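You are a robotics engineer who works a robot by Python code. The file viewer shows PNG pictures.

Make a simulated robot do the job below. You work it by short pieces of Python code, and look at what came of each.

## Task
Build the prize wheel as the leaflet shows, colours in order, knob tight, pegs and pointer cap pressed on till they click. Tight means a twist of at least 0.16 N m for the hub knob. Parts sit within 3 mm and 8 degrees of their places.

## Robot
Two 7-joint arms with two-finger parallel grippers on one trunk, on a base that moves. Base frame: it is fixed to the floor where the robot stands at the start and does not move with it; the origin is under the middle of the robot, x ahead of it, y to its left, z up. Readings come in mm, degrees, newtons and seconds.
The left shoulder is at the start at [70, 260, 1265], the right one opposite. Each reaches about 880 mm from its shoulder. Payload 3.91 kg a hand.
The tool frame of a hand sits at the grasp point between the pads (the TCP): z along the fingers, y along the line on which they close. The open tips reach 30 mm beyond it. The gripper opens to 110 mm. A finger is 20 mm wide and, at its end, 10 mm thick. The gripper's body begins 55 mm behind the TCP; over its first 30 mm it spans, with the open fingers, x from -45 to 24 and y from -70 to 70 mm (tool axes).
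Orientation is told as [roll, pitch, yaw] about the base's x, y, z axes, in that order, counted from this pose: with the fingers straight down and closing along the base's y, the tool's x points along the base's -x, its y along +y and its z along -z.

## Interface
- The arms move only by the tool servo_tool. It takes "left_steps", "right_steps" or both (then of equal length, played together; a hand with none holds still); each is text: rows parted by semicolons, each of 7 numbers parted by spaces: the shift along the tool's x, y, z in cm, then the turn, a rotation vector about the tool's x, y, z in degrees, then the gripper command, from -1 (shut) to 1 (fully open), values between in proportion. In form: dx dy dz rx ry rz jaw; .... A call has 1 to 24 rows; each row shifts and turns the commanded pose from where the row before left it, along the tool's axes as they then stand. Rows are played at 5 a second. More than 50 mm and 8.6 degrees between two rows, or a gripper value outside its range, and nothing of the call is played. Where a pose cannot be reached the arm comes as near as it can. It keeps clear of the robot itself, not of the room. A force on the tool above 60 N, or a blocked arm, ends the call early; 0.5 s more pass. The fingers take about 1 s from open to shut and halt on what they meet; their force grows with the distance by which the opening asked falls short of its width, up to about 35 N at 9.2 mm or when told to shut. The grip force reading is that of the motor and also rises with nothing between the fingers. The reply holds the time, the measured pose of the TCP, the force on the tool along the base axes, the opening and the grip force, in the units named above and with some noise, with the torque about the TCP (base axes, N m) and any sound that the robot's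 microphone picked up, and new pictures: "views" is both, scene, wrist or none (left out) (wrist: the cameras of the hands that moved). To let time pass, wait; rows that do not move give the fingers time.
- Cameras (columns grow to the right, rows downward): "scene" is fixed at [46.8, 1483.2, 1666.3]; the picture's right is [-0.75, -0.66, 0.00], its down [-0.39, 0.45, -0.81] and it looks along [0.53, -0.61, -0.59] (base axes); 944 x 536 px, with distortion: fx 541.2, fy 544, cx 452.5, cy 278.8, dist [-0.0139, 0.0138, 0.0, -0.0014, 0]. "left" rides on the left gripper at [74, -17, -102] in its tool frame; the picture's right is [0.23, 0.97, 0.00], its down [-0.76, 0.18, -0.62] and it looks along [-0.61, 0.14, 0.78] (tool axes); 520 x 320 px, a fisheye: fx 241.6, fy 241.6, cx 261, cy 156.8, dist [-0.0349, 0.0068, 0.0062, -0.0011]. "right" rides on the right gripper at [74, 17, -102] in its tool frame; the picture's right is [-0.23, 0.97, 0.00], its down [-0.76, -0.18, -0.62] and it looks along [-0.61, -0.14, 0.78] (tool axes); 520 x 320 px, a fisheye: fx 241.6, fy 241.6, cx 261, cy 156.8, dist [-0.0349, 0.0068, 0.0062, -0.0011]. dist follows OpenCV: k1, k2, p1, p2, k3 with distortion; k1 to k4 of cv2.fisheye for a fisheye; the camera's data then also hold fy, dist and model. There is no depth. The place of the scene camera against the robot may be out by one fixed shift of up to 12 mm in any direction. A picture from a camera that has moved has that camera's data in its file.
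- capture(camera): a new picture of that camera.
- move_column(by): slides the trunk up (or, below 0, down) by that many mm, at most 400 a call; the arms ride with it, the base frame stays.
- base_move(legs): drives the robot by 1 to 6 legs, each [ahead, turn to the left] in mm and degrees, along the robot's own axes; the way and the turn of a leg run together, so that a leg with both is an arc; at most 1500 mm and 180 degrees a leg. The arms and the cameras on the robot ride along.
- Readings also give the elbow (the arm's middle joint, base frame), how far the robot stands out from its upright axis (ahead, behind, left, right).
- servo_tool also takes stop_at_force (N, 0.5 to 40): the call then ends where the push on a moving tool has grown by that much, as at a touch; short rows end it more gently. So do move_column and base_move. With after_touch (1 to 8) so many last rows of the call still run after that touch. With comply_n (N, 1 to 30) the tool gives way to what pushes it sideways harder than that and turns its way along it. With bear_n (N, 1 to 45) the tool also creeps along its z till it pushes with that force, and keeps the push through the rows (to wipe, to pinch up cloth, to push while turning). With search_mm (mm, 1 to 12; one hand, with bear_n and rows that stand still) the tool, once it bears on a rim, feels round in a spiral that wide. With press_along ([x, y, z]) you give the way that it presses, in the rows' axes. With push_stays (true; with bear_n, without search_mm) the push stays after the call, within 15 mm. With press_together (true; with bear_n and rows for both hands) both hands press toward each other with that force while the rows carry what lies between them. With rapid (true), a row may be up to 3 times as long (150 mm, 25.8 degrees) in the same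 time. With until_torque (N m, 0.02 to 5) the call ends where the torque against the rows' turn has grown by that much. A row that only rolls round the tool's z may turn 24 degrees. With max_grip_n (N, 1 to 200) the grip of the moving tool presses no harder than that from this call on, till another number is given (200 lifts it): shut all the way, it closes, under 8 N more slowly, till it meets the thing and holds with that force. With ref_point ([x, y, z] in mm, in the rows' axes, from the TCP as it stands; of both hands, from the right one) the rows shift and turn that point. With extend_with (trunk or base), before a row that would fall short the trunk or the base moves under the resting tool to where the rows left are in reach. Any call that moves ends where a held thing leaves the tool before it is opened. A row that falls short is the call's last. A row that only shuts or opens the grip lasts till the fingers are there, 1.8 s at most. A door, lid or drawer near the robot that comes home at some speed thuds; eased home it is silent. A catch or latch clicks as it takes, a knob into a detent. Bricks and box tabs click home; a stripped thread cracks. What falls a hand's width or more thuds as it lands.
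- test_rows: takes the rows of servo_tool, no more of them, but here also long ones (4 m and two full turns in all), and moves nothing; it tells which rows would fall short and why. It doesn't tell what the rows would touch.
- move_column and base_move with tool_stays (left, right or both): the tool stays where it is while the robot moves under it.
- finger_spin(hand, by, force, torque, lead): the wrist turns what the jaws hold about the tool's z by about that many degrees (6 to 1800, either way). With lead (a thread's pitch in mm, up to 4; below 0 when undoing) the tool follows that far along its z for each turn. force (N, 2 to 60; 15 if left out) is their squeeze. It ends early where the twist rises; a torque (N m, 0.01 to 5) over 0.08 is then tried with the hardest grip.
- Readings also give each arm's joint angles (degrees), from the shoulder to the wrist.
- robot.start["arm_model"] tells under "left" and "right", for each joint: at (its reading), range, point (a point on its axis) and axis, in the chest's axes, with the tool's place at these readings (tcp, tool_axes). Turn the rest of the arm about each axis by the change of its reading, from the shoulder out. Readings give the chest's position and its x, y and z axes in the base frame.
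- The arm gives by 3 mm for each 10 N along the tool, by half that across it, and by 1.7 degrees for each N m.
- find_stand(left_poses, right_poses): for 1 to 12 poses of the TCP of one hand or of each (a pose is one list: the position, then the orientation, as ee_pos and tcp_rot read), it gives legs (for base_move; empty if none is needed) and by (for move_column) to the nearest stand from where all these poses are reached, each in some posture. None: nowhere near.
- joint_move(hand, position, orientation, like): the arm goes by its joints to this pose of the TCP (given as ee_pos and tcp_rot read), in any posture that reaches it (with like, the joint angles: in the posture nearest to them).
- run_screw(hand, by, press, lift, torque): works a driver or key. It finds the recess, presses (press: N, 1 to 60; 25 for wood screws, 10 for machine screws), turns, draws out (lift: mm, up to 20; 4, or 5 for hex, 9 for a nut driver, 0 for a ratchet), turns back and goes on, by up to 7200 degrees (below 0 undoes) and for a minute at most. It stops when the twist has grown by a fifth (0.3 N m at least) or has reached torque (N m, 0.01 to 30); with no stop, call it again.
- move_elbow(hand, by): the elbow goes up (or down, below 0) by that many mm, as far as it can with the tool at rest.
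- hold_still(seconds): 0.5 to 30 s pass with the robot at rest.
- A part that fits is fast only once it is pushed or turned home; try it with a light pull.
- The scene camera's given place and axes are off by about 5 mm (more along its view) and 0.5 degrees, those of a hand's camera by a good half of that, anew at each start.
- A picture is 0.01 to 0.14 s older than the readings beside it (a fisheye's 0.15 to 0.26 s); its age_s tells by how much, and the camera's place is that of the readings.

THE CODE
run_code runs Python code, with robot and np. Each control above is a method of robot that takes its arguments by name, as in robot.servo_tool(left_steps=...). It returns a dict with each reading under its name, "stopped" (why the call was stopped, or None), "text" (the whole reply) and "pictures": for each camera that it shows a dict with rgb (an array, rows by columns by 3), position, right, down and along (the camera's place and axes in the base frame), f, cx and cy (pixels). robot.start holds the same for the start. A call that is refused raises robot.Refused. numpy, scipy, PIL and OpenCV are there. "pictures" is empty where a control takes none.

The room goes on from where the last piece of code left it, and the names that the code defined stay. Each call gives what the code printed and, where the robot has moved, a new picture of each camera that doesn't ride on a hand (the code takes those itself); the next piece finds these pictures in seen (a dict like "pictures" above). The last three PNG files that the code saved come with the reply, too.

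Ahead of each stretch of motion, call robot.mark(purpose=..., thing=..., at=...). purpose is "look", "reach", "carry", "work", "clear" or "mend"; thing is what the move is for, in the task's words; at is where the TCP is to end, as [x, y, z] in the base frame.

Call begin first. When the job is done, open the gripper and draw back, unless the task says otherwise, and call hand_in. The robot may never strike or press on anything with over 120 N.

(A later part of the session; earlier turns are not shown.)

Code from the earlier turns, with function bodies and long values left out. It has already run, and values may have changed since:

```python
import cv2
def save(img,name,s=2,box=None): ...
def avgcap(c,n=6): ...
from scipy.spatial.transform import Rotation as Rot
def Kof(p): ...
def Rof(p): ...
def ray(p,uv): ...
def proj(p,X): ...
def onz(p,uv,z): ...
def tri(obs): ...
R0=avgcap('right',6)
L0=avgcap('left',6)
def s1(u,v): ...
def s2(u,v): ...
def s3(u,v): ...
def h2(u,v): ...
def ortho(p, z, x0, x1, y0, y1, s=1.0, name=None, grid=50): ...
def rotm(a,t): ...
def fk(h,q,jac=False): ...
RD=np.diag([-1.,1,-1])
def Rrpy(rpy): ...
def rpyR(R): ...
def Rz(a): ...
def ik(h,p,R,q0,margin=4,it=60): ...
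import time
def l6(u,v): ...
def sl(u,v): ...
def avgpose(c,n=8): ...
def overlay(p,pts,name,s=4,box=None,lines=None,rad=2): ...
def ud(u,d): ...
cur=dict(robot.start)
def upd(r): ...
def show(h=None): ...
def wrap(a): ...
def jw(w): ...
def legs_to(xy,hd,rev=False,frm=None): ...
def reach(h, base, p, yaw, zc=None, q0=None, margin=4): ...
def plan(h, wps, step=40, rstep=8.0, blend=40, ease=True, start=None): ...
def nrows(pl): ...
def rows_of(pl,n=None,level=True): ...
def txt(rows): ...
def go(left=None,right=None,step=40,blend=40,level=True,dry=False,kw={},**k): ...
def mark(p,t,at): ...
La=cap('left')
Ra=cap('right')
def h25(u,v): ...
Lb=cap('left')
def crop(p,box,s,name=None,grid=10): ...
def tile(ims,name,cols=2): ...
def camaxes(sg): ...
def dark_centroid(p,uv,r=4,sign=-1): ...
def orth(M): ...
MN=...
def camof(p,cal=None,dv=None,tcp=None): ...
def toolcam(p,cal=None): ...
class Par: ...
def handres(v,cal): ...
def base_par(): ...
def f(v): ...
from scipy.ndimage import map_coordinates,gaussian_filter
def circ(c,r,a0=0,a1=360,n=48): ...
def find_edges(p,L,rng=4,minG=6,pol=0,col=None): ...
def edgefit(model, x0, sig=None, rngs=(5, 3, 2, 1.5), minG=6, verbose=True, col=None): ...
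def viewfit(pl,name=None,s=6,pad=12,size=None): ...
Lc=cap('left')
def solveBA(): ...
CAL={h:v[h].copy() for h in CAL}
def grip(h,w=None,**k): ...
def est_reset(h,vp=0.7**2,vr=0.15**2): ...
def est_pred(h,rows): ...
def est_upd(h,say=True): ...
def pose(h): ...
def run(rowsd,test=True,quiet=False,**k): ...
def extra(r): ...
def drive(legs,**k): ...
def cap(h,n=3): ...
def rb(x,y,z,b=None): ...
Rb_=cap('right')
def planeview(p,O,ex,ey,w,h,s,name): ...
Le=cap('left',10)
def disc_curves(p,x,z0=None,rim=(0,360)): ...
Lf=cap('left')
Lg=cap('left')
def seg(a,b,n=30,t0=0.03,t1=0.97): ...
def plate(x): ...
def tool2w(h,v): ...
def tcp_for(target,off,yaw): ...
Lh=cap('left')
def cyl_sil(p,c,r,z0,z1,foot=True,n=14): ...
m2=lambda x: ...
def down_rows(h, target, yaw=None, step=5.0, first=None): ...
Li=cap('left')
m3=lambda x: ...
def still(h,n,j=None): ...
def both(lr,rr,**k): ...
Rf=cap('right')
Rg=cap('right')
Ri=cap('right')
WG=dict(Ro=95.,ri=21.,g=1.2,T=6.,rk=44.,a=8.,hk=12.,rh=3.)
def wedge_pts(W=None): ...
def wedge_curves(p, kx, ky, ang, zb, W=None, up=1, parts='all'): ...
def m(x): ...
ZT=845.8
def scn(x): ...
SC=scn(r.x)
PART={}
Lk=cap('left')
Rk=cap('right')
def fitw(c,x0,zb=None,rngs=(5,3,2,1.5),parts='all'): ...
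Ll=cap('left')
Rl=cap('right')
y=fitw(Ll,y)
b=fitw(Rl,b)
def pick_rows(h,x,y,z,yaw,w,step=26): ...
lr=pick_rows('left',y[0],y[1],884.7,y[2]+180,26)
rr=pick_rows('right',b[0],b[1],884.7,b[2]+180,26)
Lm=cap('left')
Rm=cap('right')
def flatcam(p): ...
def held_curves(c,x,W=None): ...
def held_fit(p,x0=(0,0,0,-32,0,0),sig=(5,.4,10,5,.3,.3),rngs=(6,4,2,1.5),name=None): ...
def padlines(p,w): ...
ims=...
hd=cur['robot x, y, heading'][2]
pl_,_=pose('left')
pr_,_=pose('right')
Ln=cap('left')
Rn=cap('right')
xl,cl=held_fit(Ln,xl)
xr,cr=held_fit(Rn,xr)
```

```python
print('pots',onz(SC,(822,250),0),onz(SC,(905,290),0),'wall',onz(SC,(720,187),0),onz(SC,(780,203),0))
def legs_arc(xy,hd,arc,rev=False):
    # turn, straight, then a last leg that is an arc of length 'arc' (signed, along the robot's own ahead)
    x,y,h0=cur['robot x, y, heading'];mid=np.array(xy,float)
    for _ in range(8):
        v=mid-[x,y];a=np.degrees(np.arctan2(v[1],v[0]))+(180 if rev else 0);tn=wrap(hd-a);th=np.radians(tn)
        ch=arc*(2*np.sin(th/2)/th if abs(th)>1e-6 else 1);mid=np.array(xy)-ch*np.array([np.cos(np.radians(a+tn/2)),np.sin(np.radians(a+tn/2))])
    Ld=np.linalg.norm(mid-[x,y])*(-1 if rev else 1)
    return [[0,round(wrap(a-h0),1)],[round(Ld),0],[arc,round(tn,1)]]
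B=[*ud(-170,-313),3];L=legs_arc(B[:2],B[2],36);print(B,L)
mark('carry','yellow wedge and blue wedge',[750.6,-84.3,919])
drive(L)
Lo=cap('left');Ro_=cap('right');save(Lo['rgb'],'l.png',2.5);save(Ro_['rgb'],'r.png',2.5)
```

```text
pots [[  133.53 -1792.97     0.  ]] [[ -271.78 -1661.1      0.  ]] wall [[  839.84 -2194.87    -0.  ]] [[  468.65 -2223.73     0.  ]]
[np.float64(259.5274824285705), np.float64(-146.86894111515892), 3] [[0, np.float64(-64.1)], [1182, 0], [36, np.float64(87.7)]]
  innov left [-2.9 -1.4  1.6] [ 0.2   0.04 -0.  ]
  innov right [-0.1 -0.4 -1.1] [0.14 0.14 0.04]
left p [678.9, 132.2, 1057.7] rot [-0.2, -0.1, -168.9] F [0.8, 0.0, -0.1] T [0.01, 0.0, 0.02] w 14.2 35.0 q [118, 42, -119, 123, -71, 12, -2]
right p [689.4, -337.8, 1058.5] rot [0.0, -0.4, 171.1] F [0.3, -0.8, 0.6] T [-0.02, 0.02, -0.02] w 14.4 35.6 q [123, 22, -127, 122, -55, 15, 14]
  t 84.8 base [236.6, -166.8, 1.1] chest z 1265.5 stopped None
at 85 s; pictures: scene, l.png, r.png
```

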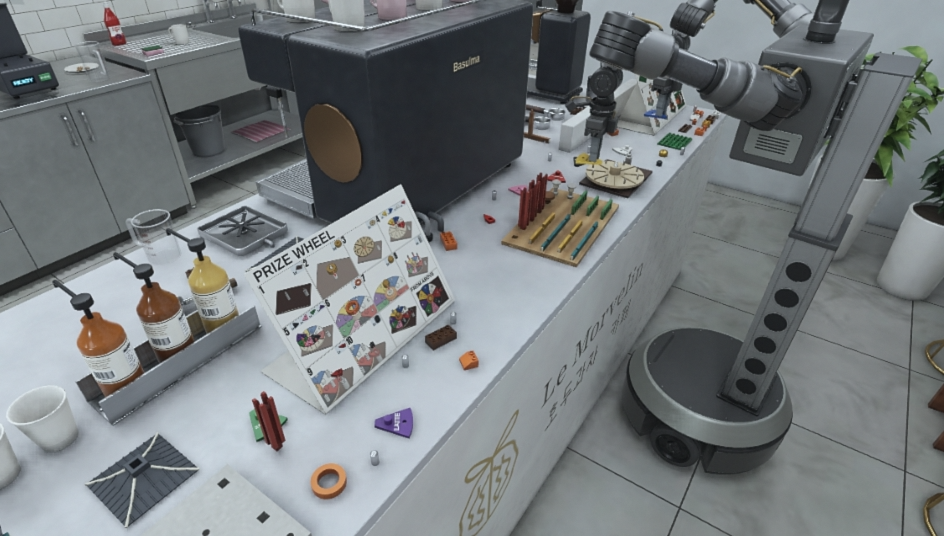

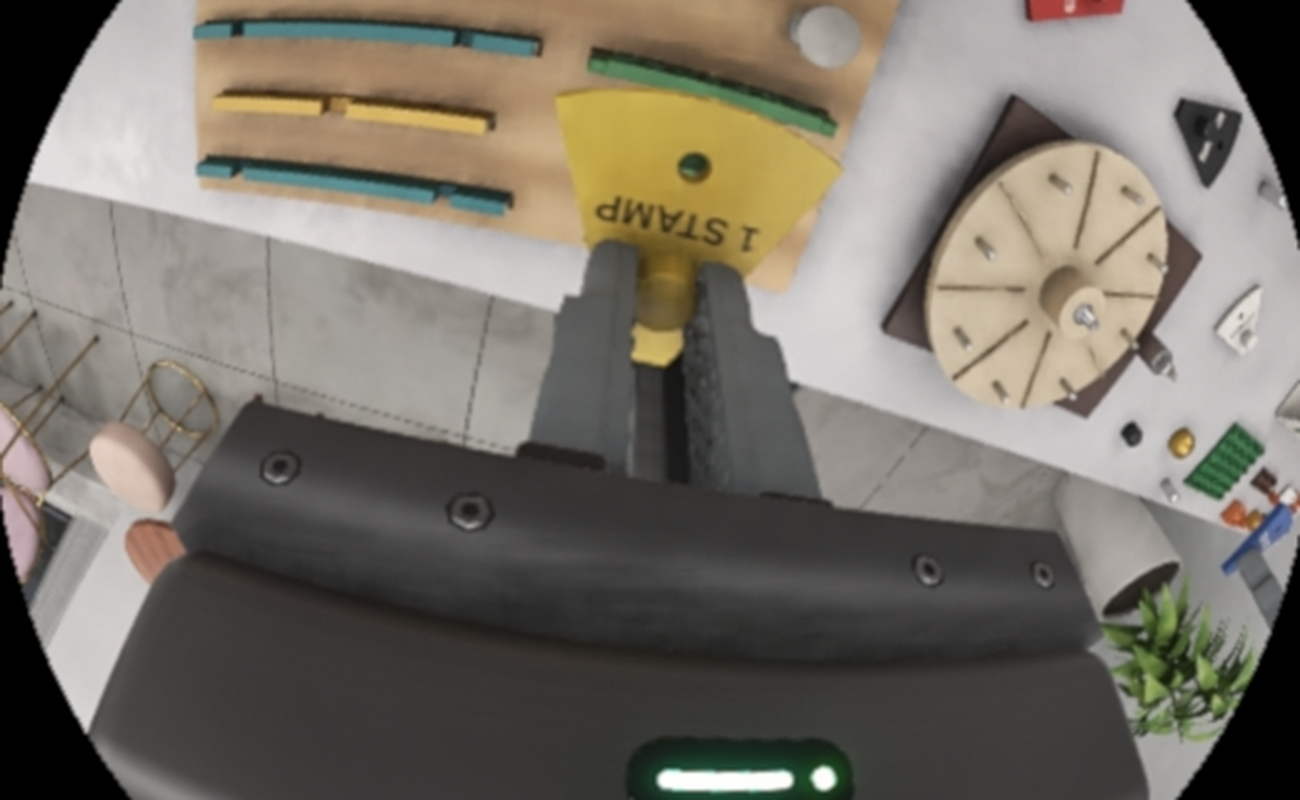

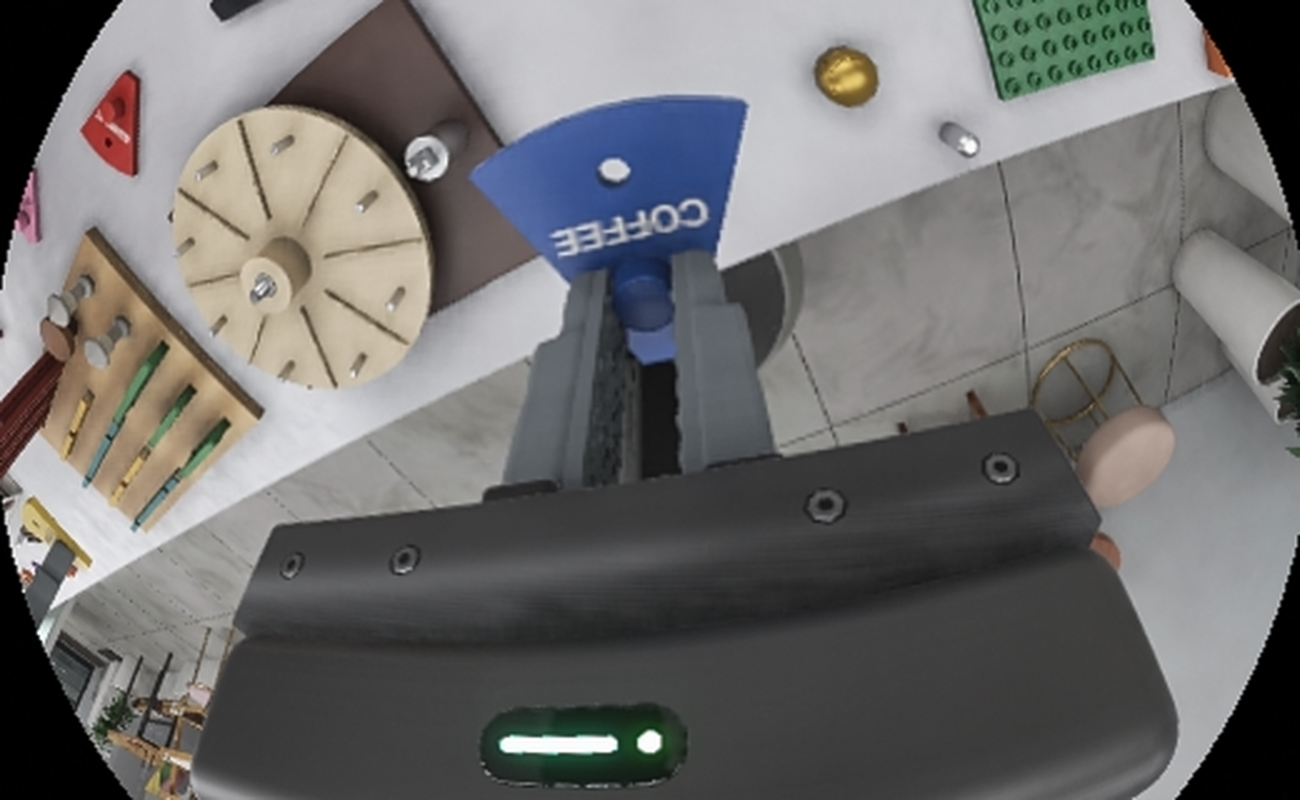

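```python
def add_mask(p,held=None,dil=3):
    c=flatcam(p);M=np.zeros(p['rgb'].shape[:2],np.uint8);w=p['w']
    body={'left':[(66,208),(98,159),(260,190),(424,211),(442,255),(470,320),(30,320)],'right':[(106,208),(260,191),(415,161),(442,205),(480,320),(60,320)]}[p['hand']]
    cv2.fillPoly(M,[np.array(body,np.int32)],1)
    def hull(P): cv2.fillConvexPoly(M,cv2.convexHull(proj(c,P).round().astype(np.int32)),1)
    for sg in(1,-1):
        hull([[x,sg*(w/2+y),z] for x in(-10,10) for y in(0,11) for z in(-30,-15,0)])
        for z0,z1 in((-8,15),(15,55)): hull([[x,sg*(w/2+y),z] for x in(-11,11) for y in(0,17) for z in(z0,z1)])
    for P in (held or []): hull(P)
    M=cv2.dilate(M,np.ones((2*dil+1,2*dil+1),np.uint8))
    vv,uu=np.mgrid[:M.shape[0],:M.shape[1]];M[np.hypot(uu-260,vv-160)>254]=1
    p['mask']=M==0;return p
def held_hull(x):
    yi,ao=wedge_pts();P=np.r_[circ([0,0,0],95,-ao,ao,9),[[22,yi,0],[22,-yi,0]]];P=np.r_[P,P-[0,0,6.2]]
    return [(P-[47.2,0,0])@Rz(x[2]).T+[x[0],x[1],x[3]]]
PIN=dict(r=2.9,h=17.5,R=78.)
def pin_xy(x,k): a=np.radians(x[2]+45*k);return np.array([x[0]+PIN['R']*np.cos(a),x[1]+PIN['R']*np.sin(a)])
def wheel_curves(p,x,pins=range(8),rim=True,hub=True,PN=None,zfoot=None):
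    PN=PN or PIN;out=[];v=p['position'][:2]-np.array(x[:2]);a=np.degrees(np.arctan2(v[1],v[0]));D=np.linalg.norm(v)
    if rim:
        b=np.degrees(np.arccos(95/D)) if D>95 else 0
        out.append((p,circ([x[0],x[1],x[3]],95.1,a+b+5,a+360-b-5,80)))
    if hub: out.append((p,circ([x[0],x[1],x[3]+26],18.1,a-80,a+80,20)))
    for k in pins:
        an=np.radians(x[2]+45*k);c=[x[0]+PN['R']*np.cos(an),x[1]+PN['R']*np.sin(an)]
        z0=x[3]+(zfoot[k] if zfoot is not None else 0)
        out+=cyl_sil(p,c,PN['r'],z0,z0+7,True,7)
    return out
add_mask(Lo,held_hull(xl));add_mask(Ro_,held_hull(xr))
ZD=879.0
for c in(Lo,Ro_):
    x=edgefit(lambda x:wheel_curves(c,x,pins=[]),[720.3,-120.5,5,ZD],sig=[20,20,1,1],rngs=(8,5,3,2))
    x=edgefit(lambda x:wheel_curves(c,x),x,sig=[20,20,10,1],rngs=(3,2,1.5,1.2),minG=4);c['wh']=x
viewfit(wheel_curves(Lo,Lo['wh'])+wheel_curves(Ro_,Ro_['wh']),'a.png',size=750)
```

```text
fit [ 718.1  -125.53    5.    879.76] n 86 med|res| 0.18 px
fit [ 718.07 -124.82    4.93  880.17] n 266 med|res| 0.10 px
fit [ 719.36 -116.59    5.    878.96] n 78 med|res| 0.12 px
fit [ 719.44 -116.88    4.75  879.23] n 268 med|res| 0.08 px
at 85 s; pictures: a.png
```

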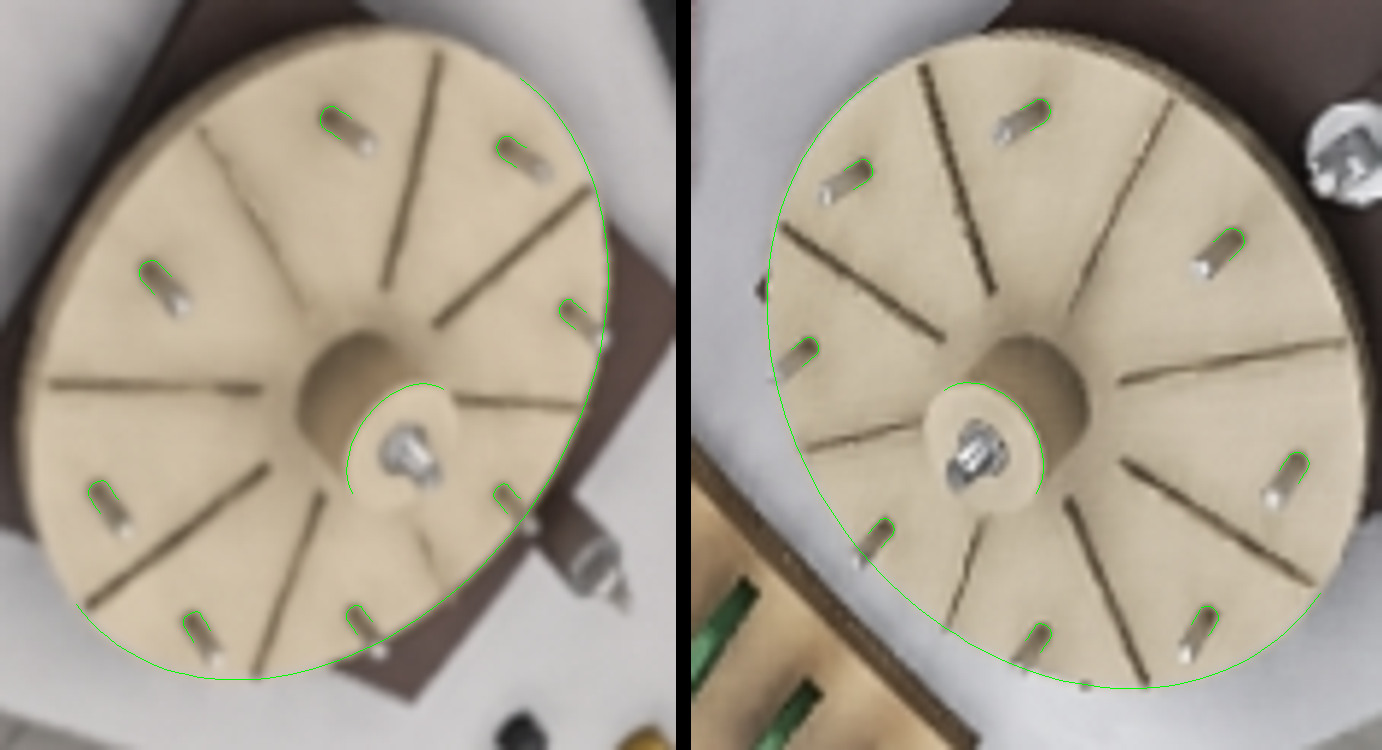

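```python
INTR={'left':np.zeros(4),'right':np.zeros(4)}
D0=np.array([-0.0349,0.0068,0.0062,-0.0011])
def camof(p,cal=None,dv=None,tcp=None,intr=None):
    h=p['hand'];c=(cal or CAL)[h];t,Rt=tcp or p['tcp'];I=(intr or INTR)[h]
    if dv is not None: t=t+dv[:3];Rt=Rot.from_rotvec(np.radians(dv[3:])).as_matrix()@Rt
    q=dict(p);q['position']=t+Rt@(MN[h][0]+c[:3])
    A=MN[h][1]@Rot.from_rotvec(np.radians(c[3:])).as_matrix().T@Rt.T
    q['right'],q['down'],q['along']=A
    q['f']=q['fy']=241.6*(1+I[0]/100);q['cx']=261+I[1];q['cy']=156.8+I[2];q['dist']=D0+[I[3]/100,0,0,0];return q
def plate_curves(p,x,zb):
    q=plate(x);out=[];c=np.mean(q,0)
    for i in range(4):
        a,b=q[i],q[(i+1)%4];mid=(a+b)/2;facing=(p['position']-mid)[:2]@(mid-c)[:2]>0
        if facing:
            if (p['position']-mid)[:2]@((mid-c)[:2]/np.linalg.norm((mid-c)[:2]))>60: out.append((p,seg(a,b,25)))
        else: out.append((p,seg(a,b,25)))
    return out
def maskhull(p,P,dil=3):
    M=np.zeros(p['rgb'].shape[:2],np.uint8);uv=proj(p,P);cv2.fillConvexPoly(M,cv2.convexHull(uv.round().astype(np.int32)),1)
    return cv2.dilate(M,np.ones((2*dil+1,2*dil+1),np.uint8))==0
L0['w']=R0['w']=110
spac=[np.r_[circ([-1,0,-18],20.5),circ([-1,0,-33],20.5)]];dsk=[np.r_[circ([0,0,-36],96),circ([0,0,-46],96),circ([0,0,-18],82)]]
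GV={'L0':(L0,0,['plate'],None),'R0':(R0,0,['plate'],None),
 'La':(La,1,['disc','sp','blue','purple'],None),'Ra':(Ra,1,['disc','plate','red','pink','black'],None),'Lb':(Lb,1,['disc','sp'],None),'Lc':(Lc,1,['disc','sp'],None),'Rb':(Rb_,1,['disc'],None),'Le':(Le,1,['blue'],spac),
 'Lf':(Lf,2,['red','pink'],spac),'Lg':(Lg,2,['plate','black'],spac),'Lh':(Lh,2,['plate','black'],spac),'Li':(Li,2,['plate','black'],spac),'Rf':(Rf,2,['plate','black'],dsk),'Rg':(Rg,2,['plate','black'],dsk),'Ri':(Ri,2,['plate','wheel','black','white'],None),
 'Lk':(Lk,3,['yellow','green'],None),'Ll':(Ll,3,['yellow'],None),'Rk':(Rk,3,['blue'],None),'Rl':(Rl,3,['blue'],None),
 'Lo':(Lo,4,['wheel','plate','black'],held_hull(xl)),'Ro':(Ro_,4,['wheel','plate','red'],held_hull(xr))}
for k,(p,s_,o,hl) in GV.items(): add_mask(p,hl)
G=dict(left=(CAL['left'],[2.5]*3+[.3]*3,np.zeros(6)),right=(CAL['right'],[2.5]*3+[.3]*3,np.zeros(6)),Il=(np.zeros(4),[1,1.5,1.5,1]),Ir=(np.zeros(4),[1,1.5,1.5,1]),
 pad=([9.67,.62,30],[1,.5,.3]),scr=([22.8,-63.4,25.3,46],[5]*4),bias=([0,0],[1,1]),zt=([845.8],[10]),
 dims=([95.1,78,2.9,18.1,26,8,20,7.25,14],[2]*9),wg=(list(WG.values()),[2]*8),plate=([722.4,-149.1,5.0,856.6,173,229.4],[10]*6),
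 disc=([715,571.6,1.1],[10]*3),sp=([555,693.3],[10]*2),wheel=([720.3,-120.5,4.85,879.3],[10]*4))
for k in('blue','purple','red','pink','black','white','yellow','green'): G[k]=(PART[k] if k not in('yellow',) else [839.8,1252.7,-70.8],[10]*3)
for s_ in(0,1,3,4): G['st%d'%s_]=(np.zeros(3),[3,3,.3])
def gcurves(c,objs,v):
    out=[];d=v['dims'];W=dict(zip(WG,v['wg']));zt=v['zt'][0];PN=dict(r=d[2],R=d[1])
    for o in objs:
        if o=='plate': cs=plate_curves(c,v['plate'],zt)
        elif o in('disc','wheel'):
            x=[*v['disc'],zt+d[5]] if o=='disc' else v['wheel'];vv=c['position'][:2]-np.array(x[:2]);a=np.degrees(np.arctan2(vv[1],vv[0]));D=np.linalg.norm(vv)
            cs=wheel_curves(c,x,rim=False,hub=False,PN=PN)+[(c,circ([x[0],x[1],x[3]],d[0],a+80,a+280,50)),(c,circ([x[0],x[1],x[3]+d[4]],d[3],a-60,a+60,16))]
            if o=='disc': cs+=[(c,circ([x[0],x[1],x[3]+d[4]],d[7],0,360,24))]
            if D>160: cs+=[(c,circ([x[0],x[1],x[3]],d[0],a-35,a+35,20))]
        elif o=='sp':
            vv=c['position'][:2]-v['sp'];a=np.degrees(np.arctan2(vv[1],vv[0]));cs=[(c,circ([*v['sp'],zt+d[8]],d[6],a+90,a+270,24)),(c,circ([*v['sp'],zt+d[8]],d[7],0,360,24))]
        else: cs=wedge_curves(c,*v[o],zt,W)
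        out+=[(o,L) for _,L in cs]
    return out
def gcam(k,v,dv):
    p,s_=GV[k][:2];t,Rt=p['tcp']
    if s_!=2:
        o=v['st%d'%s_];b=np.array([*p.get('base',[0,0])[:2],0]);t=Rz(o[2])@(t-b)+b+[o[0],o[1],0];Rt=Rz(o[2])@Rt
    return camof(p,{h:v[h] for h in CAL},dv,(t,Rt),{'left':v['Il'],'right':v['Ir']})
def edge_sign(p,e,n):
    g=p['rgb'].astype(float).mean(2);a=map_coordinates(g,[(e+2*n)[:,1],(e+2*n)[:,0]],order=1,mode='nearest');b=map_coordinates(g,[(e-2*n)[:,1],(e-2*n)[:,0]],order=1,mode='nearest')
    return (a-b)/(a+b+1)
def gfit(G,rngs,v=None,DV=None,its=2):
    keys=list(G);sl_={};i=0
    for k in keys: sl_[k]=slice(i,i+len(G[k][0]));i+=len(G[k][0])
    x0=np.concatenate([np.array(G[k][2] if len(G[k])>2 else G[k][0],float) for k in keys]);sg=np.concatenate([np.array(G[k][1],float) for k in keys])
    x=np.concatenate([np.array(v[k] if v and k in v else G[k][0],float) for k in keys]);un=lambda x:{k:x[sl_[k]] for k in keys}
    DV=DV or {};DV={k:DV.get(k,np.zeros(6)) for k in GV};SV=np.array([.8,.8,.8,.13,.13,.13]);ng=len(x)
    for rng in rngs:
        E={};v=un(x)
        for k in GV:
            c=gcam(k,v,DV[k]);es=[];m0=GV[k][0]['mask']
            for o,L in gcurves(c,GV[k][2],v):
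                c['mask']=m0&maskhull(c,np.r_[circ([*v['wheel'][:2],880],98),circ([*v['wheel'][:2],868],98)]) if (o=='plate' and 'wheel' in GV[k][2]) else m0
                es.append(find_edges(c,L,rng,4))
            e,n,ok=[np.concatenate([q[j] for q in es]) for j in range(3)];E[k]=(e[ok],n[ok],ok,edge_sign(c,e[ok],n[ok]),[len(q[0]) for q in es])
        def rv(k,v,dv):
            c=gcam(k,v,dv);cs=gcurves(c,GV[k][2],v);e,n,ok,sn,ln=E[k]
            if sum(len(L) for o,L in cs)!=len(ok): return None
            X=np.vstack([L for o,L in cs])[ok];return (((proj(c,X)-e)*n).sum(1)-v['bias'][int(c['hand']=='right')]*sn)/0.6
        def rh(v):
            global INTR
            old=INTR;INTR={'left':v['Il'],'right':v['Ir']};r=np.array(handres(v,{h:v[h] for h in CAL}));INTR=old;return r
        for it in range(its):
            N=ng+6*len(GV);H=np.zeros((N,N));g=np.zeros(N);v=un(x);allr={}
            for j,k in enumerate(GV):
                r=rv(k,v,DV[k])
                if r is None: continue
                allr[k]=r;hn=GV[k][0]['hand']
                dep=[hn,'Il' if hn=='left' else 'Ir','bias','zt','dims','wg','st%d'%GV[k][1]]+GV[k][2];idx=[i for q in dict.fromkeys(dep) if q in sl_ for i in range(sl_[q].start,sl_[q].stop)];J=[]
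                for i in idx:
                    xx=x.copy();xx[i]+=1e-3;r2=rv(k,un(xx),DV[k]);J.append((r2-r)/1e-3 if r2 is not None else 0*r)
                for i in range(6):
                    dd=DV[k].copy();dd[i]+=1e-3;r2=rv(k,v,dd);J.append((r2-r)/1e-3 if r2 is not None else 0*r)
                J=np.array(J).T;w=1/(1+(r/0.7)**2);ii=np.array(idx+list(range(ng+6*j,ng+6*j+6)))
                H[np.ix_(ii,ii)]+=J.T@(J*w[:,None]);g[ii]+=J.T@(w*r)
                ii=np.arange(ng+6*j,ng+6*j+6);H[ii,ii]+=1/SV**2;g[ii]+=DV[k]/SV**2
            r=rh(v);idx=[i for q in('left','right','Il','Ir','pad','scr') for i in range(sl_[q].start,sl_[q].stop)];J=[]
            for i in idx:
                xx=x.copy();xx[i]+=1e-3;J.append((rh(un(xx))-r)/1e-3)
            J=np.array(J).T;ii=np.array(idx);H[np.ix_(ii,ii)]+=J.T@J;g[ii]+=J.T@r
            ii=np.arange(ng);H[ii,ii]+=1/sg**2;g[ii]+=(x-x0)/sg**2
            dx=-np.linalg.solve(H,g);x=x+dx[:ng]
            for j,k in enumerate(GV): DV[k]=DV[k]+dx[ng+6*j:ng+6*j+6]
        print('rng',rng,'med',round(0.6*np.median(np.abs(np.concatenate(list(allr.values())))),3),'hand rms',r.std().round(2))
    sd=np.sqrt(np.diag(np.linalg.inv(H)))[:ng]
    return un(x),un(sd),DV,allr
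t0=time.time();gv,gsd,DV,allr=gfit(G,(5,4,3,2,1.5));print(time.time()-t0)
for k in gv: print(k,gv[k],'+-',gsd[k])
for k in DV: print(k,DV[k],len(allr.get(k,[])),np.median(np.abs(allr[k])).round(2) if k in allr else None)
```

```text
rng 5 med 0.215 hand rms 0.41
rng 4 med 0.141 hand rms 0.38
rng 3 med 0.126 hand rms 0.38
rng 2 med 0.122 hand rms 0.38
rng 1.5 med 0.122 hand rms 0.38
11.624243974685669
left [-4.7  -1.14  2.3  -0.21 -0.41 -0.34] +- [0.47 0.2  0.77 0.13 0.13 0.11]
right [-0.3   0.98 -2.47  0.13 -0.3  -0.15] +- [0.51 0.21 0.79 0.13 0.14 0.11]
Il [ 0.66  0.74  0.35 -0.29] +- [0.18 0.64 0.53 0.11]
Ir [ 0.48 -0.61  0.51 -0.14] +- [0.19 0.69 0.55 0.11]
pad [ 9.68  0.67 30.01] +- [0.12 0.27 0.3 ]
scr [ 23.35 -64.05  25.14  45.8 ] +- [0.39 0.65 0.22 0.4 ]
bias [0.4  0.23] +- [0.07 0.07]
zt [847.51] +- [0.84]
dims [93.9  77.    2.98 17.93 26.12  7.81 19.85  7.26 13.85] +- [0.13 0.1  0.04 0.12 0.14 0.58 0.13 0.07 0.97]
wg [93.94 22.97  2.16  6.55 47.92  7.75 12.54  3.61] +- [0.1  0.16 0.08 0.16 0.11 0.08 0.17 0.07]
plate [ 722.39 -149.03    5.31  856.29  172.06  230.87] +- [0.41 0.48 0.09 0.82 0.33 0.37]
disc [713.83 572.3    1.15] +- [1.04 0.94 0.11]
sp [554.72 693.08] +- [1.2  1.06]
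wheel [ 720.08 -121.08    4.88  881.74] +- [0.43 0.52 0.11 0.83]
blue [ 549.72  942.22 -102.42] +- [1.54 1.26 0.26]
purple [ 561.42 1059.56 -136.71] +- [1.78 1.52 0.71]
red [885.19 -39.35 112.68] +- [0.55 0.58 0.31]
pink [901.54 143.03 -29.45] +- [0.64 0.63 0.34]
black [ 882.46 -172.78  -80.45] +- [0.51 0.52 0.17]
white [ 807.66 -396.91   74.02] +- [0.69 0.63 0.43]
yellow [ 839.12 1251.19  -70.75] +- [2.03 2.02 0.31]
green [ 749.66 1209.63  180.37] +- [1.94 1.79 0.44]
st0 [ 2.7  -0.18  0.06] +- [1.24 1.96 0.16]
st1 [-0.18  0.85  0.  ] +- [1.   1.28 0.1 ]
st3 [-0.96 -0.26  0.  ] +- [1.61 1.82 0.21]
st4 [ 1.48 -0.35 -0.04] +- [0.91 1.2  0.11]
L0 [ 0.3   0.59  0.22  0.04 -0.07  0.11] 20 0.24
R0 [-0.11 -0.61  0.56  0.05 -0.04 -0.03] 61 0.21
La [-0.64  0.42 -0.02  0.01  0.05  0.05] 507 0.23
Ra [-0.03  0.08  0.33  0.03  0.03 -0.05] 711 0.23
Lb [ 1.03 -0.48 -0.64  0.04  0.06  0.08] 326 0.16
Lc [-0.   -1.02  2.21 -0.04 -0.08 -0.15] 209 0.16
Rb [ 0.09  0.41 -0.99  0.01  0.01 -0.  ] 220 0.23
Le [-0.47  0.64  0.1   0.06  0.04  0.01] 63 0.22
Lf [-0.05 -0.41 -0.59 -0.04  0.05  0.04] 243 0.19
Lg [ 0.02 -0.23 -0.53  0.04  0.15 -0.1 ] 165 0.21
Lh [ 0.1   0.28 -0.44  0.03  0.05 -0.03] 170 0.16
Li [-0.36  0.3  -0.07  0.08 -0.18 -0.05] 146 0.2
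Rf [ 0.07  0.96 -0.05  0.04  0.    0.13] 107 0.22
Rg [-0.22 -0.31 -0.44  0.01 -0.01  0.  ] 132 0.21
Ri [ 0.31 -0.57  0.59 -0.05 -0.01 -0.11] 342 0.22
Lk [-0.11  0.84 -0.53  0.1  -0.    0.08] 244 0.31
Ll [ 0.13 -0.84  1.54 -0.07 -0.02 -0.  ] 120 0.22
Rk [-0.3   0.08  0.09  0.02  0.03  0.03] 68 0.15
Rl [ 0.22 -0.1  -1.09  0.   -0.02  0.01] 120 0.23
Lo [ 0.49  0.   -0.11  0.11 -0.05  0.09] 402 0.15
Ro [-0.38 -0.03 -0.17  0.04  0.01  0.01] 402 0.17
at 85 s; pictures: none, as the robot has not moved
```

```python
CAL={h:gv[h].copy() for h in CAL};INTR={'left':gv['Il'].copy(),'right':gv['Ir'].copy()};BIAS={'left':.4,'right':.25}
_fe=find_edges
def find_edges(p,L,rng=4,minG=6,pol=0,col=None):
    e,n,ok=_fe(p,L,rng,minG,pol,col)
    return e+n*(BIAS.get(p.get('hand'),.3)*edge_sign(p,e,n))[:,None],n,ok
WG.update(Ro=92.95,ri=21.97,g=1.78,T=6.3,rk=46.9,a=7.7,hk=12.3,rh=3.55);PIN.update(r=3.0,R=77.);ZT=847.3;ZW=ZT+6.3;ZD=881.2;RW=93.9
for k in('red','pink','black','white','green','purple'): PART[k]=gv[k].copy()
def wedge_curves(p,kx,ky,ang,zb,W=None,parts='all'):
    W=W or WG;yi,ao=wedge_pts(W);R=Rz(ang);O=np.array([kx,ky,0])-R@[W['rk'],0,0];zt=zb+W['T']
    def T(P,z): P=np.array(P,float);P=np.c_[P[:,0],P[:,1],np.zeros(len(P))]@R.T+O;P[:,2]=z;return P
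    cam=R.T@(p['position']-O);out=[]
    A=np.array([W['Ro']*np.cos(np.radians(ao)),W['Ro']*np.sin(np.radians(ao)),0]);I=np.array([W['ri'],yi,0]);F=np.array([1,-1,1])
    s,c=np.sin(np.radians(22.5)),np.cos(np.radians(22.5))
    for L,nrm in((seg(I,A,24,.06,.94),(-s,c,0)),(seg(I*F,A*F,24,.06,.94),(-s,-c,0)),(circ([0,0,0],W['Ro'],-ao+2,ao-2,24),(1,0,0)),(seg(I,I*F,6,.2,.8),(-1,0,0))):
        facing=(cam-L[len(L)//2])@np.array(nrm)>0
        out.append((p,T(L,zb if facing else zt)))
    if parts=='all':
        out.append((p,T(circ([77,0,0],W['rh'],0,360,16),zt)))
        v=cam[:2]-[W['rk'],0];a=np.degrees(np.arctan2(v[1],v[0]))
        out.append((p,T(circ([W['rk'],0,0],W['a'],a-75,a+75,14),zt)))
        out.append((p,T(circ([W['rk'],0,0],W['a'],a-70,a+70,14),zt+W['hk'])))
    return out
def held_curves(c,x):
    cs=wedge_curves(c,x[0],x[1],x[2],x[3]-WG['T'],parts='o')
    a=np.radians(x[2]);hc=np.array([x[0]+30.1*np.cos(a),x[1]+30.1*np.sin(a),x[3]]);v=c['position'][:2]-hc[:2];b=np.degrees(np.arctan2(v[1],v[0]))
    return cs+[(c,circ(hc,WG['rh'],b-80,b+80,14)),(c,circ(hc-[0,0,WG['T']],WG['rh'],b+120,b+240,10))]
def held_fit(p,x0,sig=(3,.4,5,2),rngs=(3,2,1.5),verbose=True):
    q=add_mask(dict(p),None,2);c=flatcam(q)
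    x=edgefit(lambda x:held_curves(c,x),x0[:4],sig=sig,rngs=rngs,verbose=verbose);return x,held_curves(c,x)
def wheel_curves(p,x,pins=range(8),rim=True,hub=True,PN=None,zfoot=None):
    PN=PN or PIN;out=[];v=p['position'][:2]-np.array(x[:2]);a=np.degrees(np.arctan2(v[1],v[0]));D=np.linalg.norm(v)
    if rim:
        b=np.degrees(np.arccos(RW/D)) if D>RW else 0
        out.append((p,circ([x[0],x[1],x[3]],RW,a+b+5,a+360-b-5,80)))
    if hub: out.append((p,circ([x[0],x[1],x[3]+26.1],17.95,a-70,a+70,20)))
    for k in pins:
        an=np.radians(x[2]+45*k);c=[x[0]+PN['R']*np.cos(an),x[1]+PN['R']*np.sin(an)]
        z0=x[3]+(zfoot[k] if zfoot is not None else 0)
        out+=cyl_sil(p,c,PN['r'],z0,z0+7,True,7)
    return out
for P_ in(Lm,Ln,Lo): xl,cl=held_fit(P_,[-.5,0,0,-34])
for P_ in(Rm,Rn,Ro_): xr,cr=held_fit(P_,[1,0,.5,-34])
WH=np.array([720.6,-121.2,4.85,881.2])
def slot_pose(wh,k,x,zb):
    # TCP and yaw that put the held wedge (flat-frame pose x) into slot k with its underside at zb
    a=wh[2]+45*k;kn=np.array([wh[0]+WG['rk']*np.cos(np.radians(a)),wh[1]+WG['rk']*np.sin(np.radians(a)),zb+WG['T']])
    camdir=a-x[2];return kn-Rz(camdir)@np.array([x[0],x[1],x[3]]),wrap(camdir-180)
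t,yw=slot_pose(WH,1,xl,ZD+17.5+9);print(t,yw)
mark('carry','yellow wedge',slot_pose(WH,1,xl,ZD)[0])
go(left=[([t[0]-5,t[1]+25,1020],yw-6,-1),(t,yw,-1)],step=32,blend=50)
Lp=cap('left');save(Lp['rgb'],'l.png',2.5)
```

```text
fit [ -0.71  -0.65   0.25 -33.9 ] n 69 med|res| 0.16 px
fit [  0.36  -0.25  -0.29 -32.86] n 75 med|res| 0.09 px
fit [  0.04  -0.92   0.68 -32.88] n 72 med|res| 0.43 px
fit [  2.57   0.14   1.16 -31.97] n 73 med|res| 0.12 px
fit [  2.31   0.42   0.97 -32.6 ] n 73 med|res| 0.16 px
fit [  2.45   0.17   1.22 -32.26] n 75 med|res| 0.13 px
[750.12 -84.78 946.88] -130.83233511627014
  innov left [-1.  -0.3  0.7] [ 0.29 -0.12 -0.17]
left p [749.1, -85.1, 947.6] rot [-0.1, 0.3, -131.0] F [-0.9, 0.0, -1.2] T [0.0, 0.0, 0.02] w 14.2 34.9 q [98, 7, -114, 92, -67, 6, 43]
  t 87.3 base [236.6, -166.8, 1.1] chest z 1265.2 stopped None
at 87 s; pictures: scene, l.png
```

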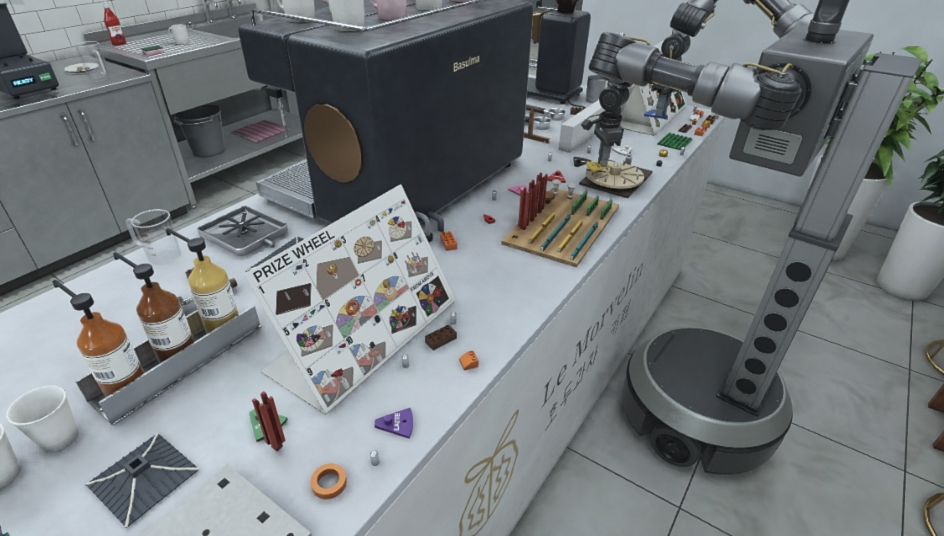

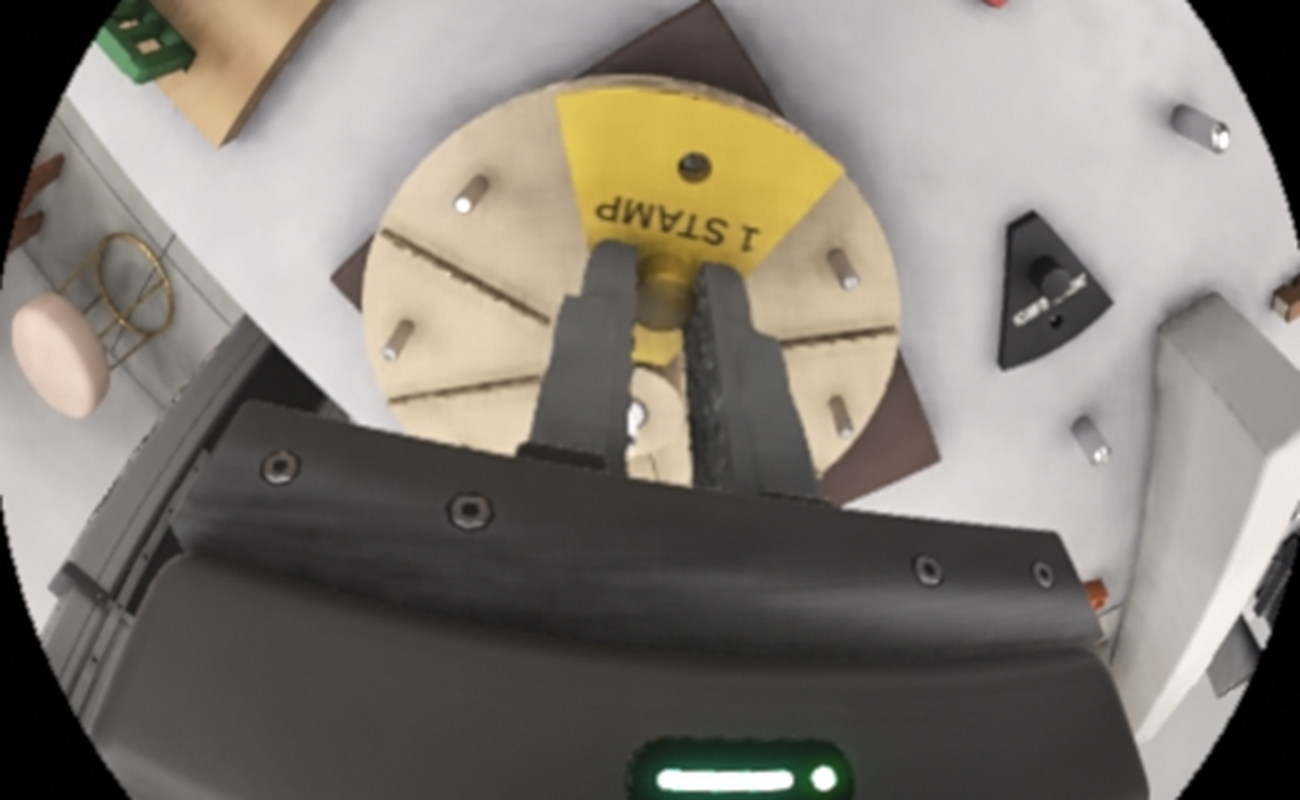

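```python
def wheel_fit(c,x0,pins,sig=(20,20,10,1.5),zfoot=None,rngs=(3,2,1.5,1.2),rim=True,hub=False):
    x=edgefit(lambda x:wheel_curves(c,x,pins,rim,hub,zfoot=zfoot),x0,sig=sig,rngs=rngs,minG=4);return x,wheel_curves(c,x,pins,rim,hub,zfoot=zfoot)
add_mask(Lp,held_hull(xl))
w,cw=wheel_fit(Lp,WH,range(8))
xl,cl=held_fit(Ln,[0,0,0,-33])
c=flatcam(Lp);c.pop('mask')
hz=xl[3];hh=edgefit(lambda x:[(c,circ([x[0],x[1],hz],x[2],0,360,30))],[30.3,-.4,3.55],rngs=(2,1.5))
pin=pin_xy(w,1)
tile(viewfit(cw,size=750)+[overlay(Lp,None,None,16,(255,45,300,90),[circ([*pin,w[3]+17.5],3),circ([*pin,w[3]],3)])],'a.png')
t,Rt=pose('left');print('hole world',t+Rt@np.array([hh[0],-hh[1],-hz]),'pin',pin)
```

```text
fit [ 717.74 -122.95    5.    882.53] n 125 med|res| 0.09 px
fit [  0.37  -0.25  -0.29 -32.85] n 75 med|res| 0.09 px
fit [30.54 -0.45  3.83] n 30 med|res| 0.04 px
hole world [769.86 -62.11 914.54] pin [767.23 -63.96]
at 87 s; pictures: a.png
```

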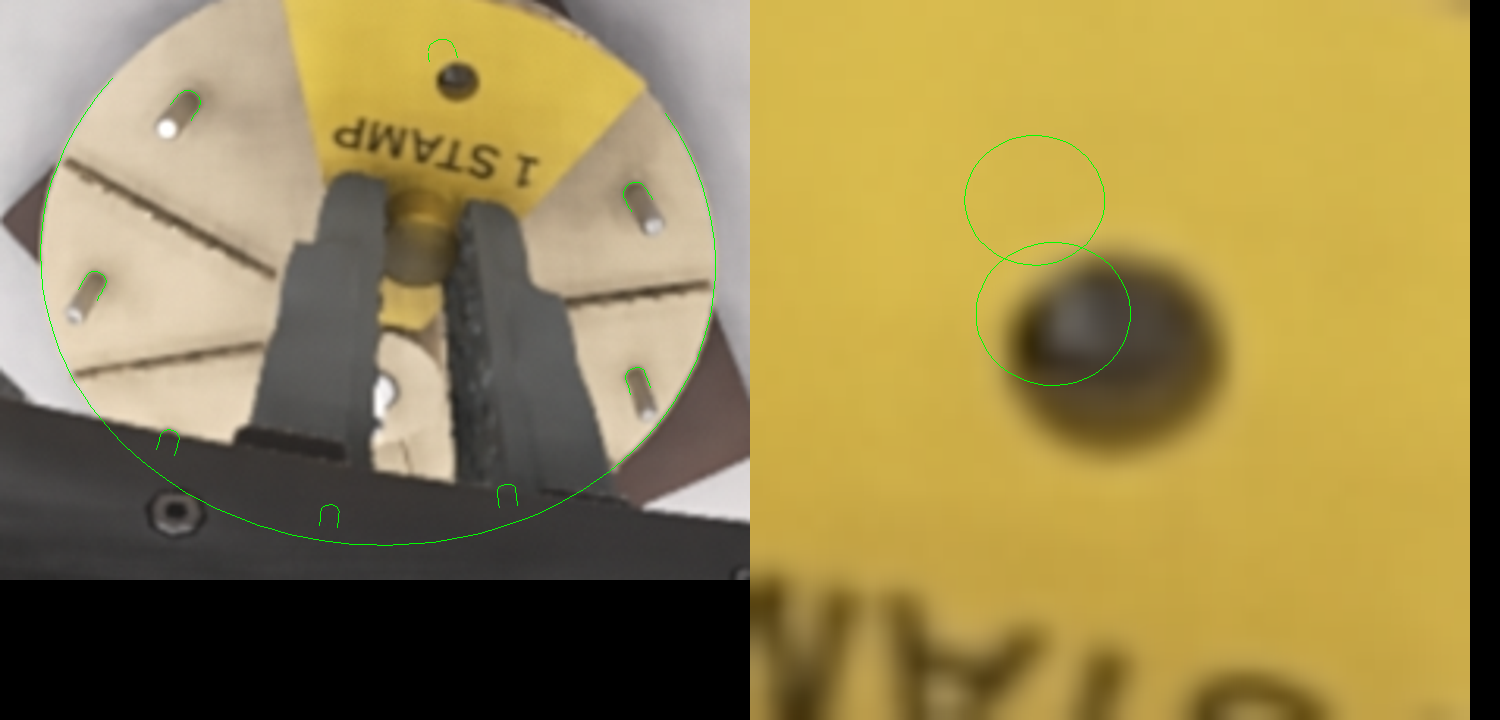

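```python
def from_hole(hh,x): a=np.radians(x[2]);return np.array([hh[0]-30.1*np.cos(a),hh[1]-30.1*np.sin(a),x[2],x[3]])
def seat_wedge(h,w,k,x,name):
    t1,yw=slot_pose(w,k,x,w[3]+17.5+5);t2,_=slot_pose(w,k,x,w[3]-2.5)
    mark('carry',name,t2+[0,0,2.5])
    rows=rows_of(plan(h,[(t1,yw,None)],step=5,ease=False),2)
    p1=(t1,Rz(yw)@RD)
    rows+=rows_of(plan(h,[(t2,yw,None)],step=3.6,ease=False,start=p1))
    r=run({h:rows},stop_at_force=4)
    print('wedge underside',round(pose(h)[0][2]+x[3]-WG['T'],1),'wheel top',round(w[3],1));return r
xl=from_hole(hh,xl)
seat_wedge('left',w,1,xl,'yellow wedge')
Lq=cap('left');save(Lq['rgb'],'l.png',2.5)
```

```text
> stopped in row 9 (left hand): the force on the tool changed by as much as was asked; the commanded pose now lies on the row's line, as far along as the tool got
left p [747.5, -87.7, 920.5] rot [0.2, -0.3, -129.7] F [-0.8, -0.8, 0.5] T [0.01, 0.02, 0.0] w 14.2 34.7 q [95, 6, -116, 91, -64, 5, 44]
  t 89.9 base [236.6, -166.8, 1.1] chest z 1264.9 stopped stopped in row 9 (left hand): the force on the tool changed by as much as was asked; the commanded pose now lies on the row's line, as far along as the tool got
wedge underside 881.4 wheel top 882.5
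at 90 s; pictures: scene, l.png
```

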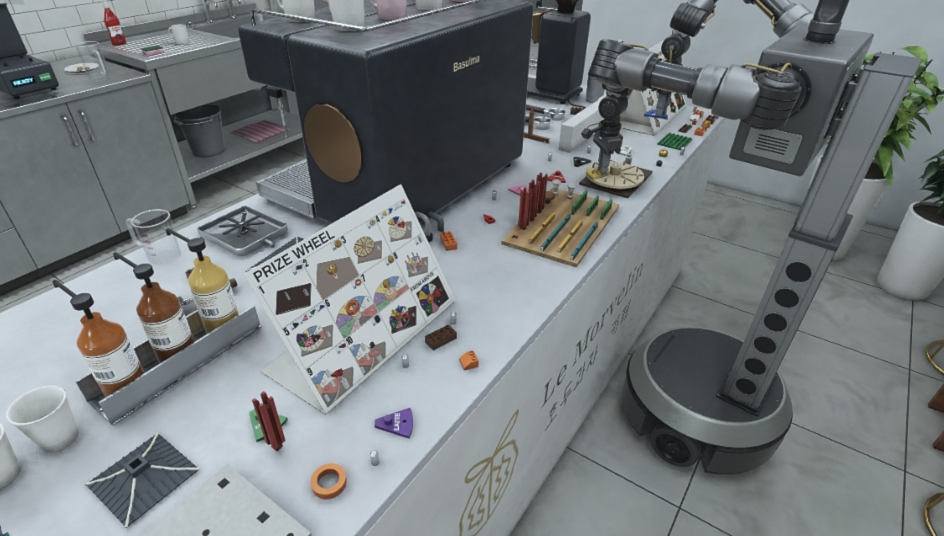

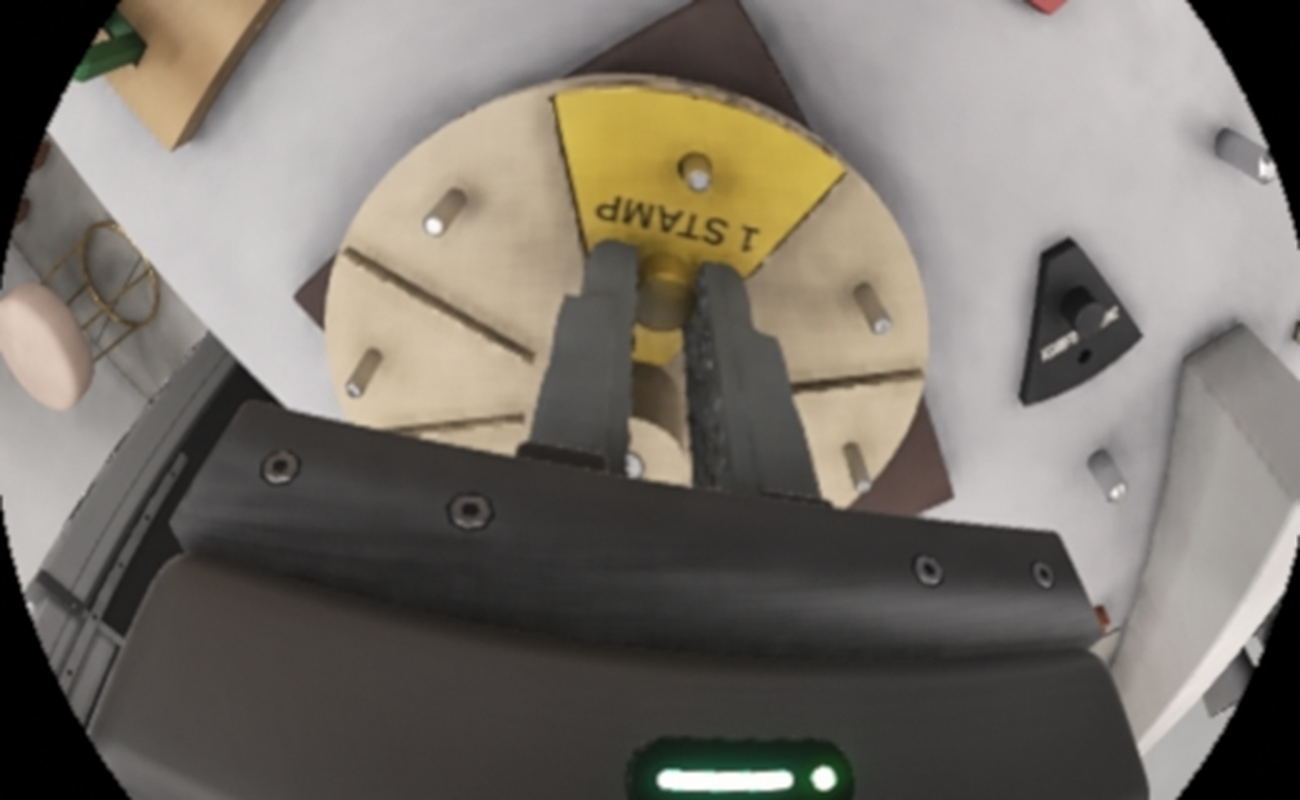

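```python
def release_and_go(h,wopen,wps,up=965,step=36,blend=35):
    grip(h,wopen,quiet=True)
    p,R=pose(h);y=rpyR(R)[2]
    return rows_of(plan(h,[([p[0],p[1],up],y,jw(wopen))]+wps,step=step,blend=blend))
rd=PART['red']
mark('clear','yellow wedge',[748,-87,965])
rows=release_and_go('left',22,[([rd[0]-10,rd[1],985],rd[2]+175,jw(28)),([rd[0],rd[1],950],rd[2]+180,jw(28))],up=985)
mark('reach','red wedge',[rd[0],rd[1],885.5])
run({'left':rows})
Lr=add_mask(cap('left'));rd=fitw(Lr,rd);tile([crop(Lr,(0,0,520,320),2,grid=0)]+viewfit(wedge_curves(Lr,*rd,ZT),size=500),'a.png')
```

```text
> left_mean force: [-0.04, 0.04, 0.48]
  > right_mean force: [-0.21, 0.3, -0.23]
  innov left [ 0.1 -0.1  0. ] [0. 0. 0.]
  innov left [ 0.1 -0.7 -1.3] [ 0.08 -0.18 -0.18]
left p [885.3, -40.0, 948.7] rot [0.2, 0.0, -67.5] F [0.4, 0.2, 0.4] T [0.01, -0.01, 0.01] w 27.2 0.0 q [93, 0, -117, 48, -71, 20, 72]
  t 93.3 base [236.6, -166.8, 1.1] chest z 1263.1 stopped None
fit [885.43 -40.84 112.46] n 116 med|res| 0.18 px
at 93 s; pictures: scene
```

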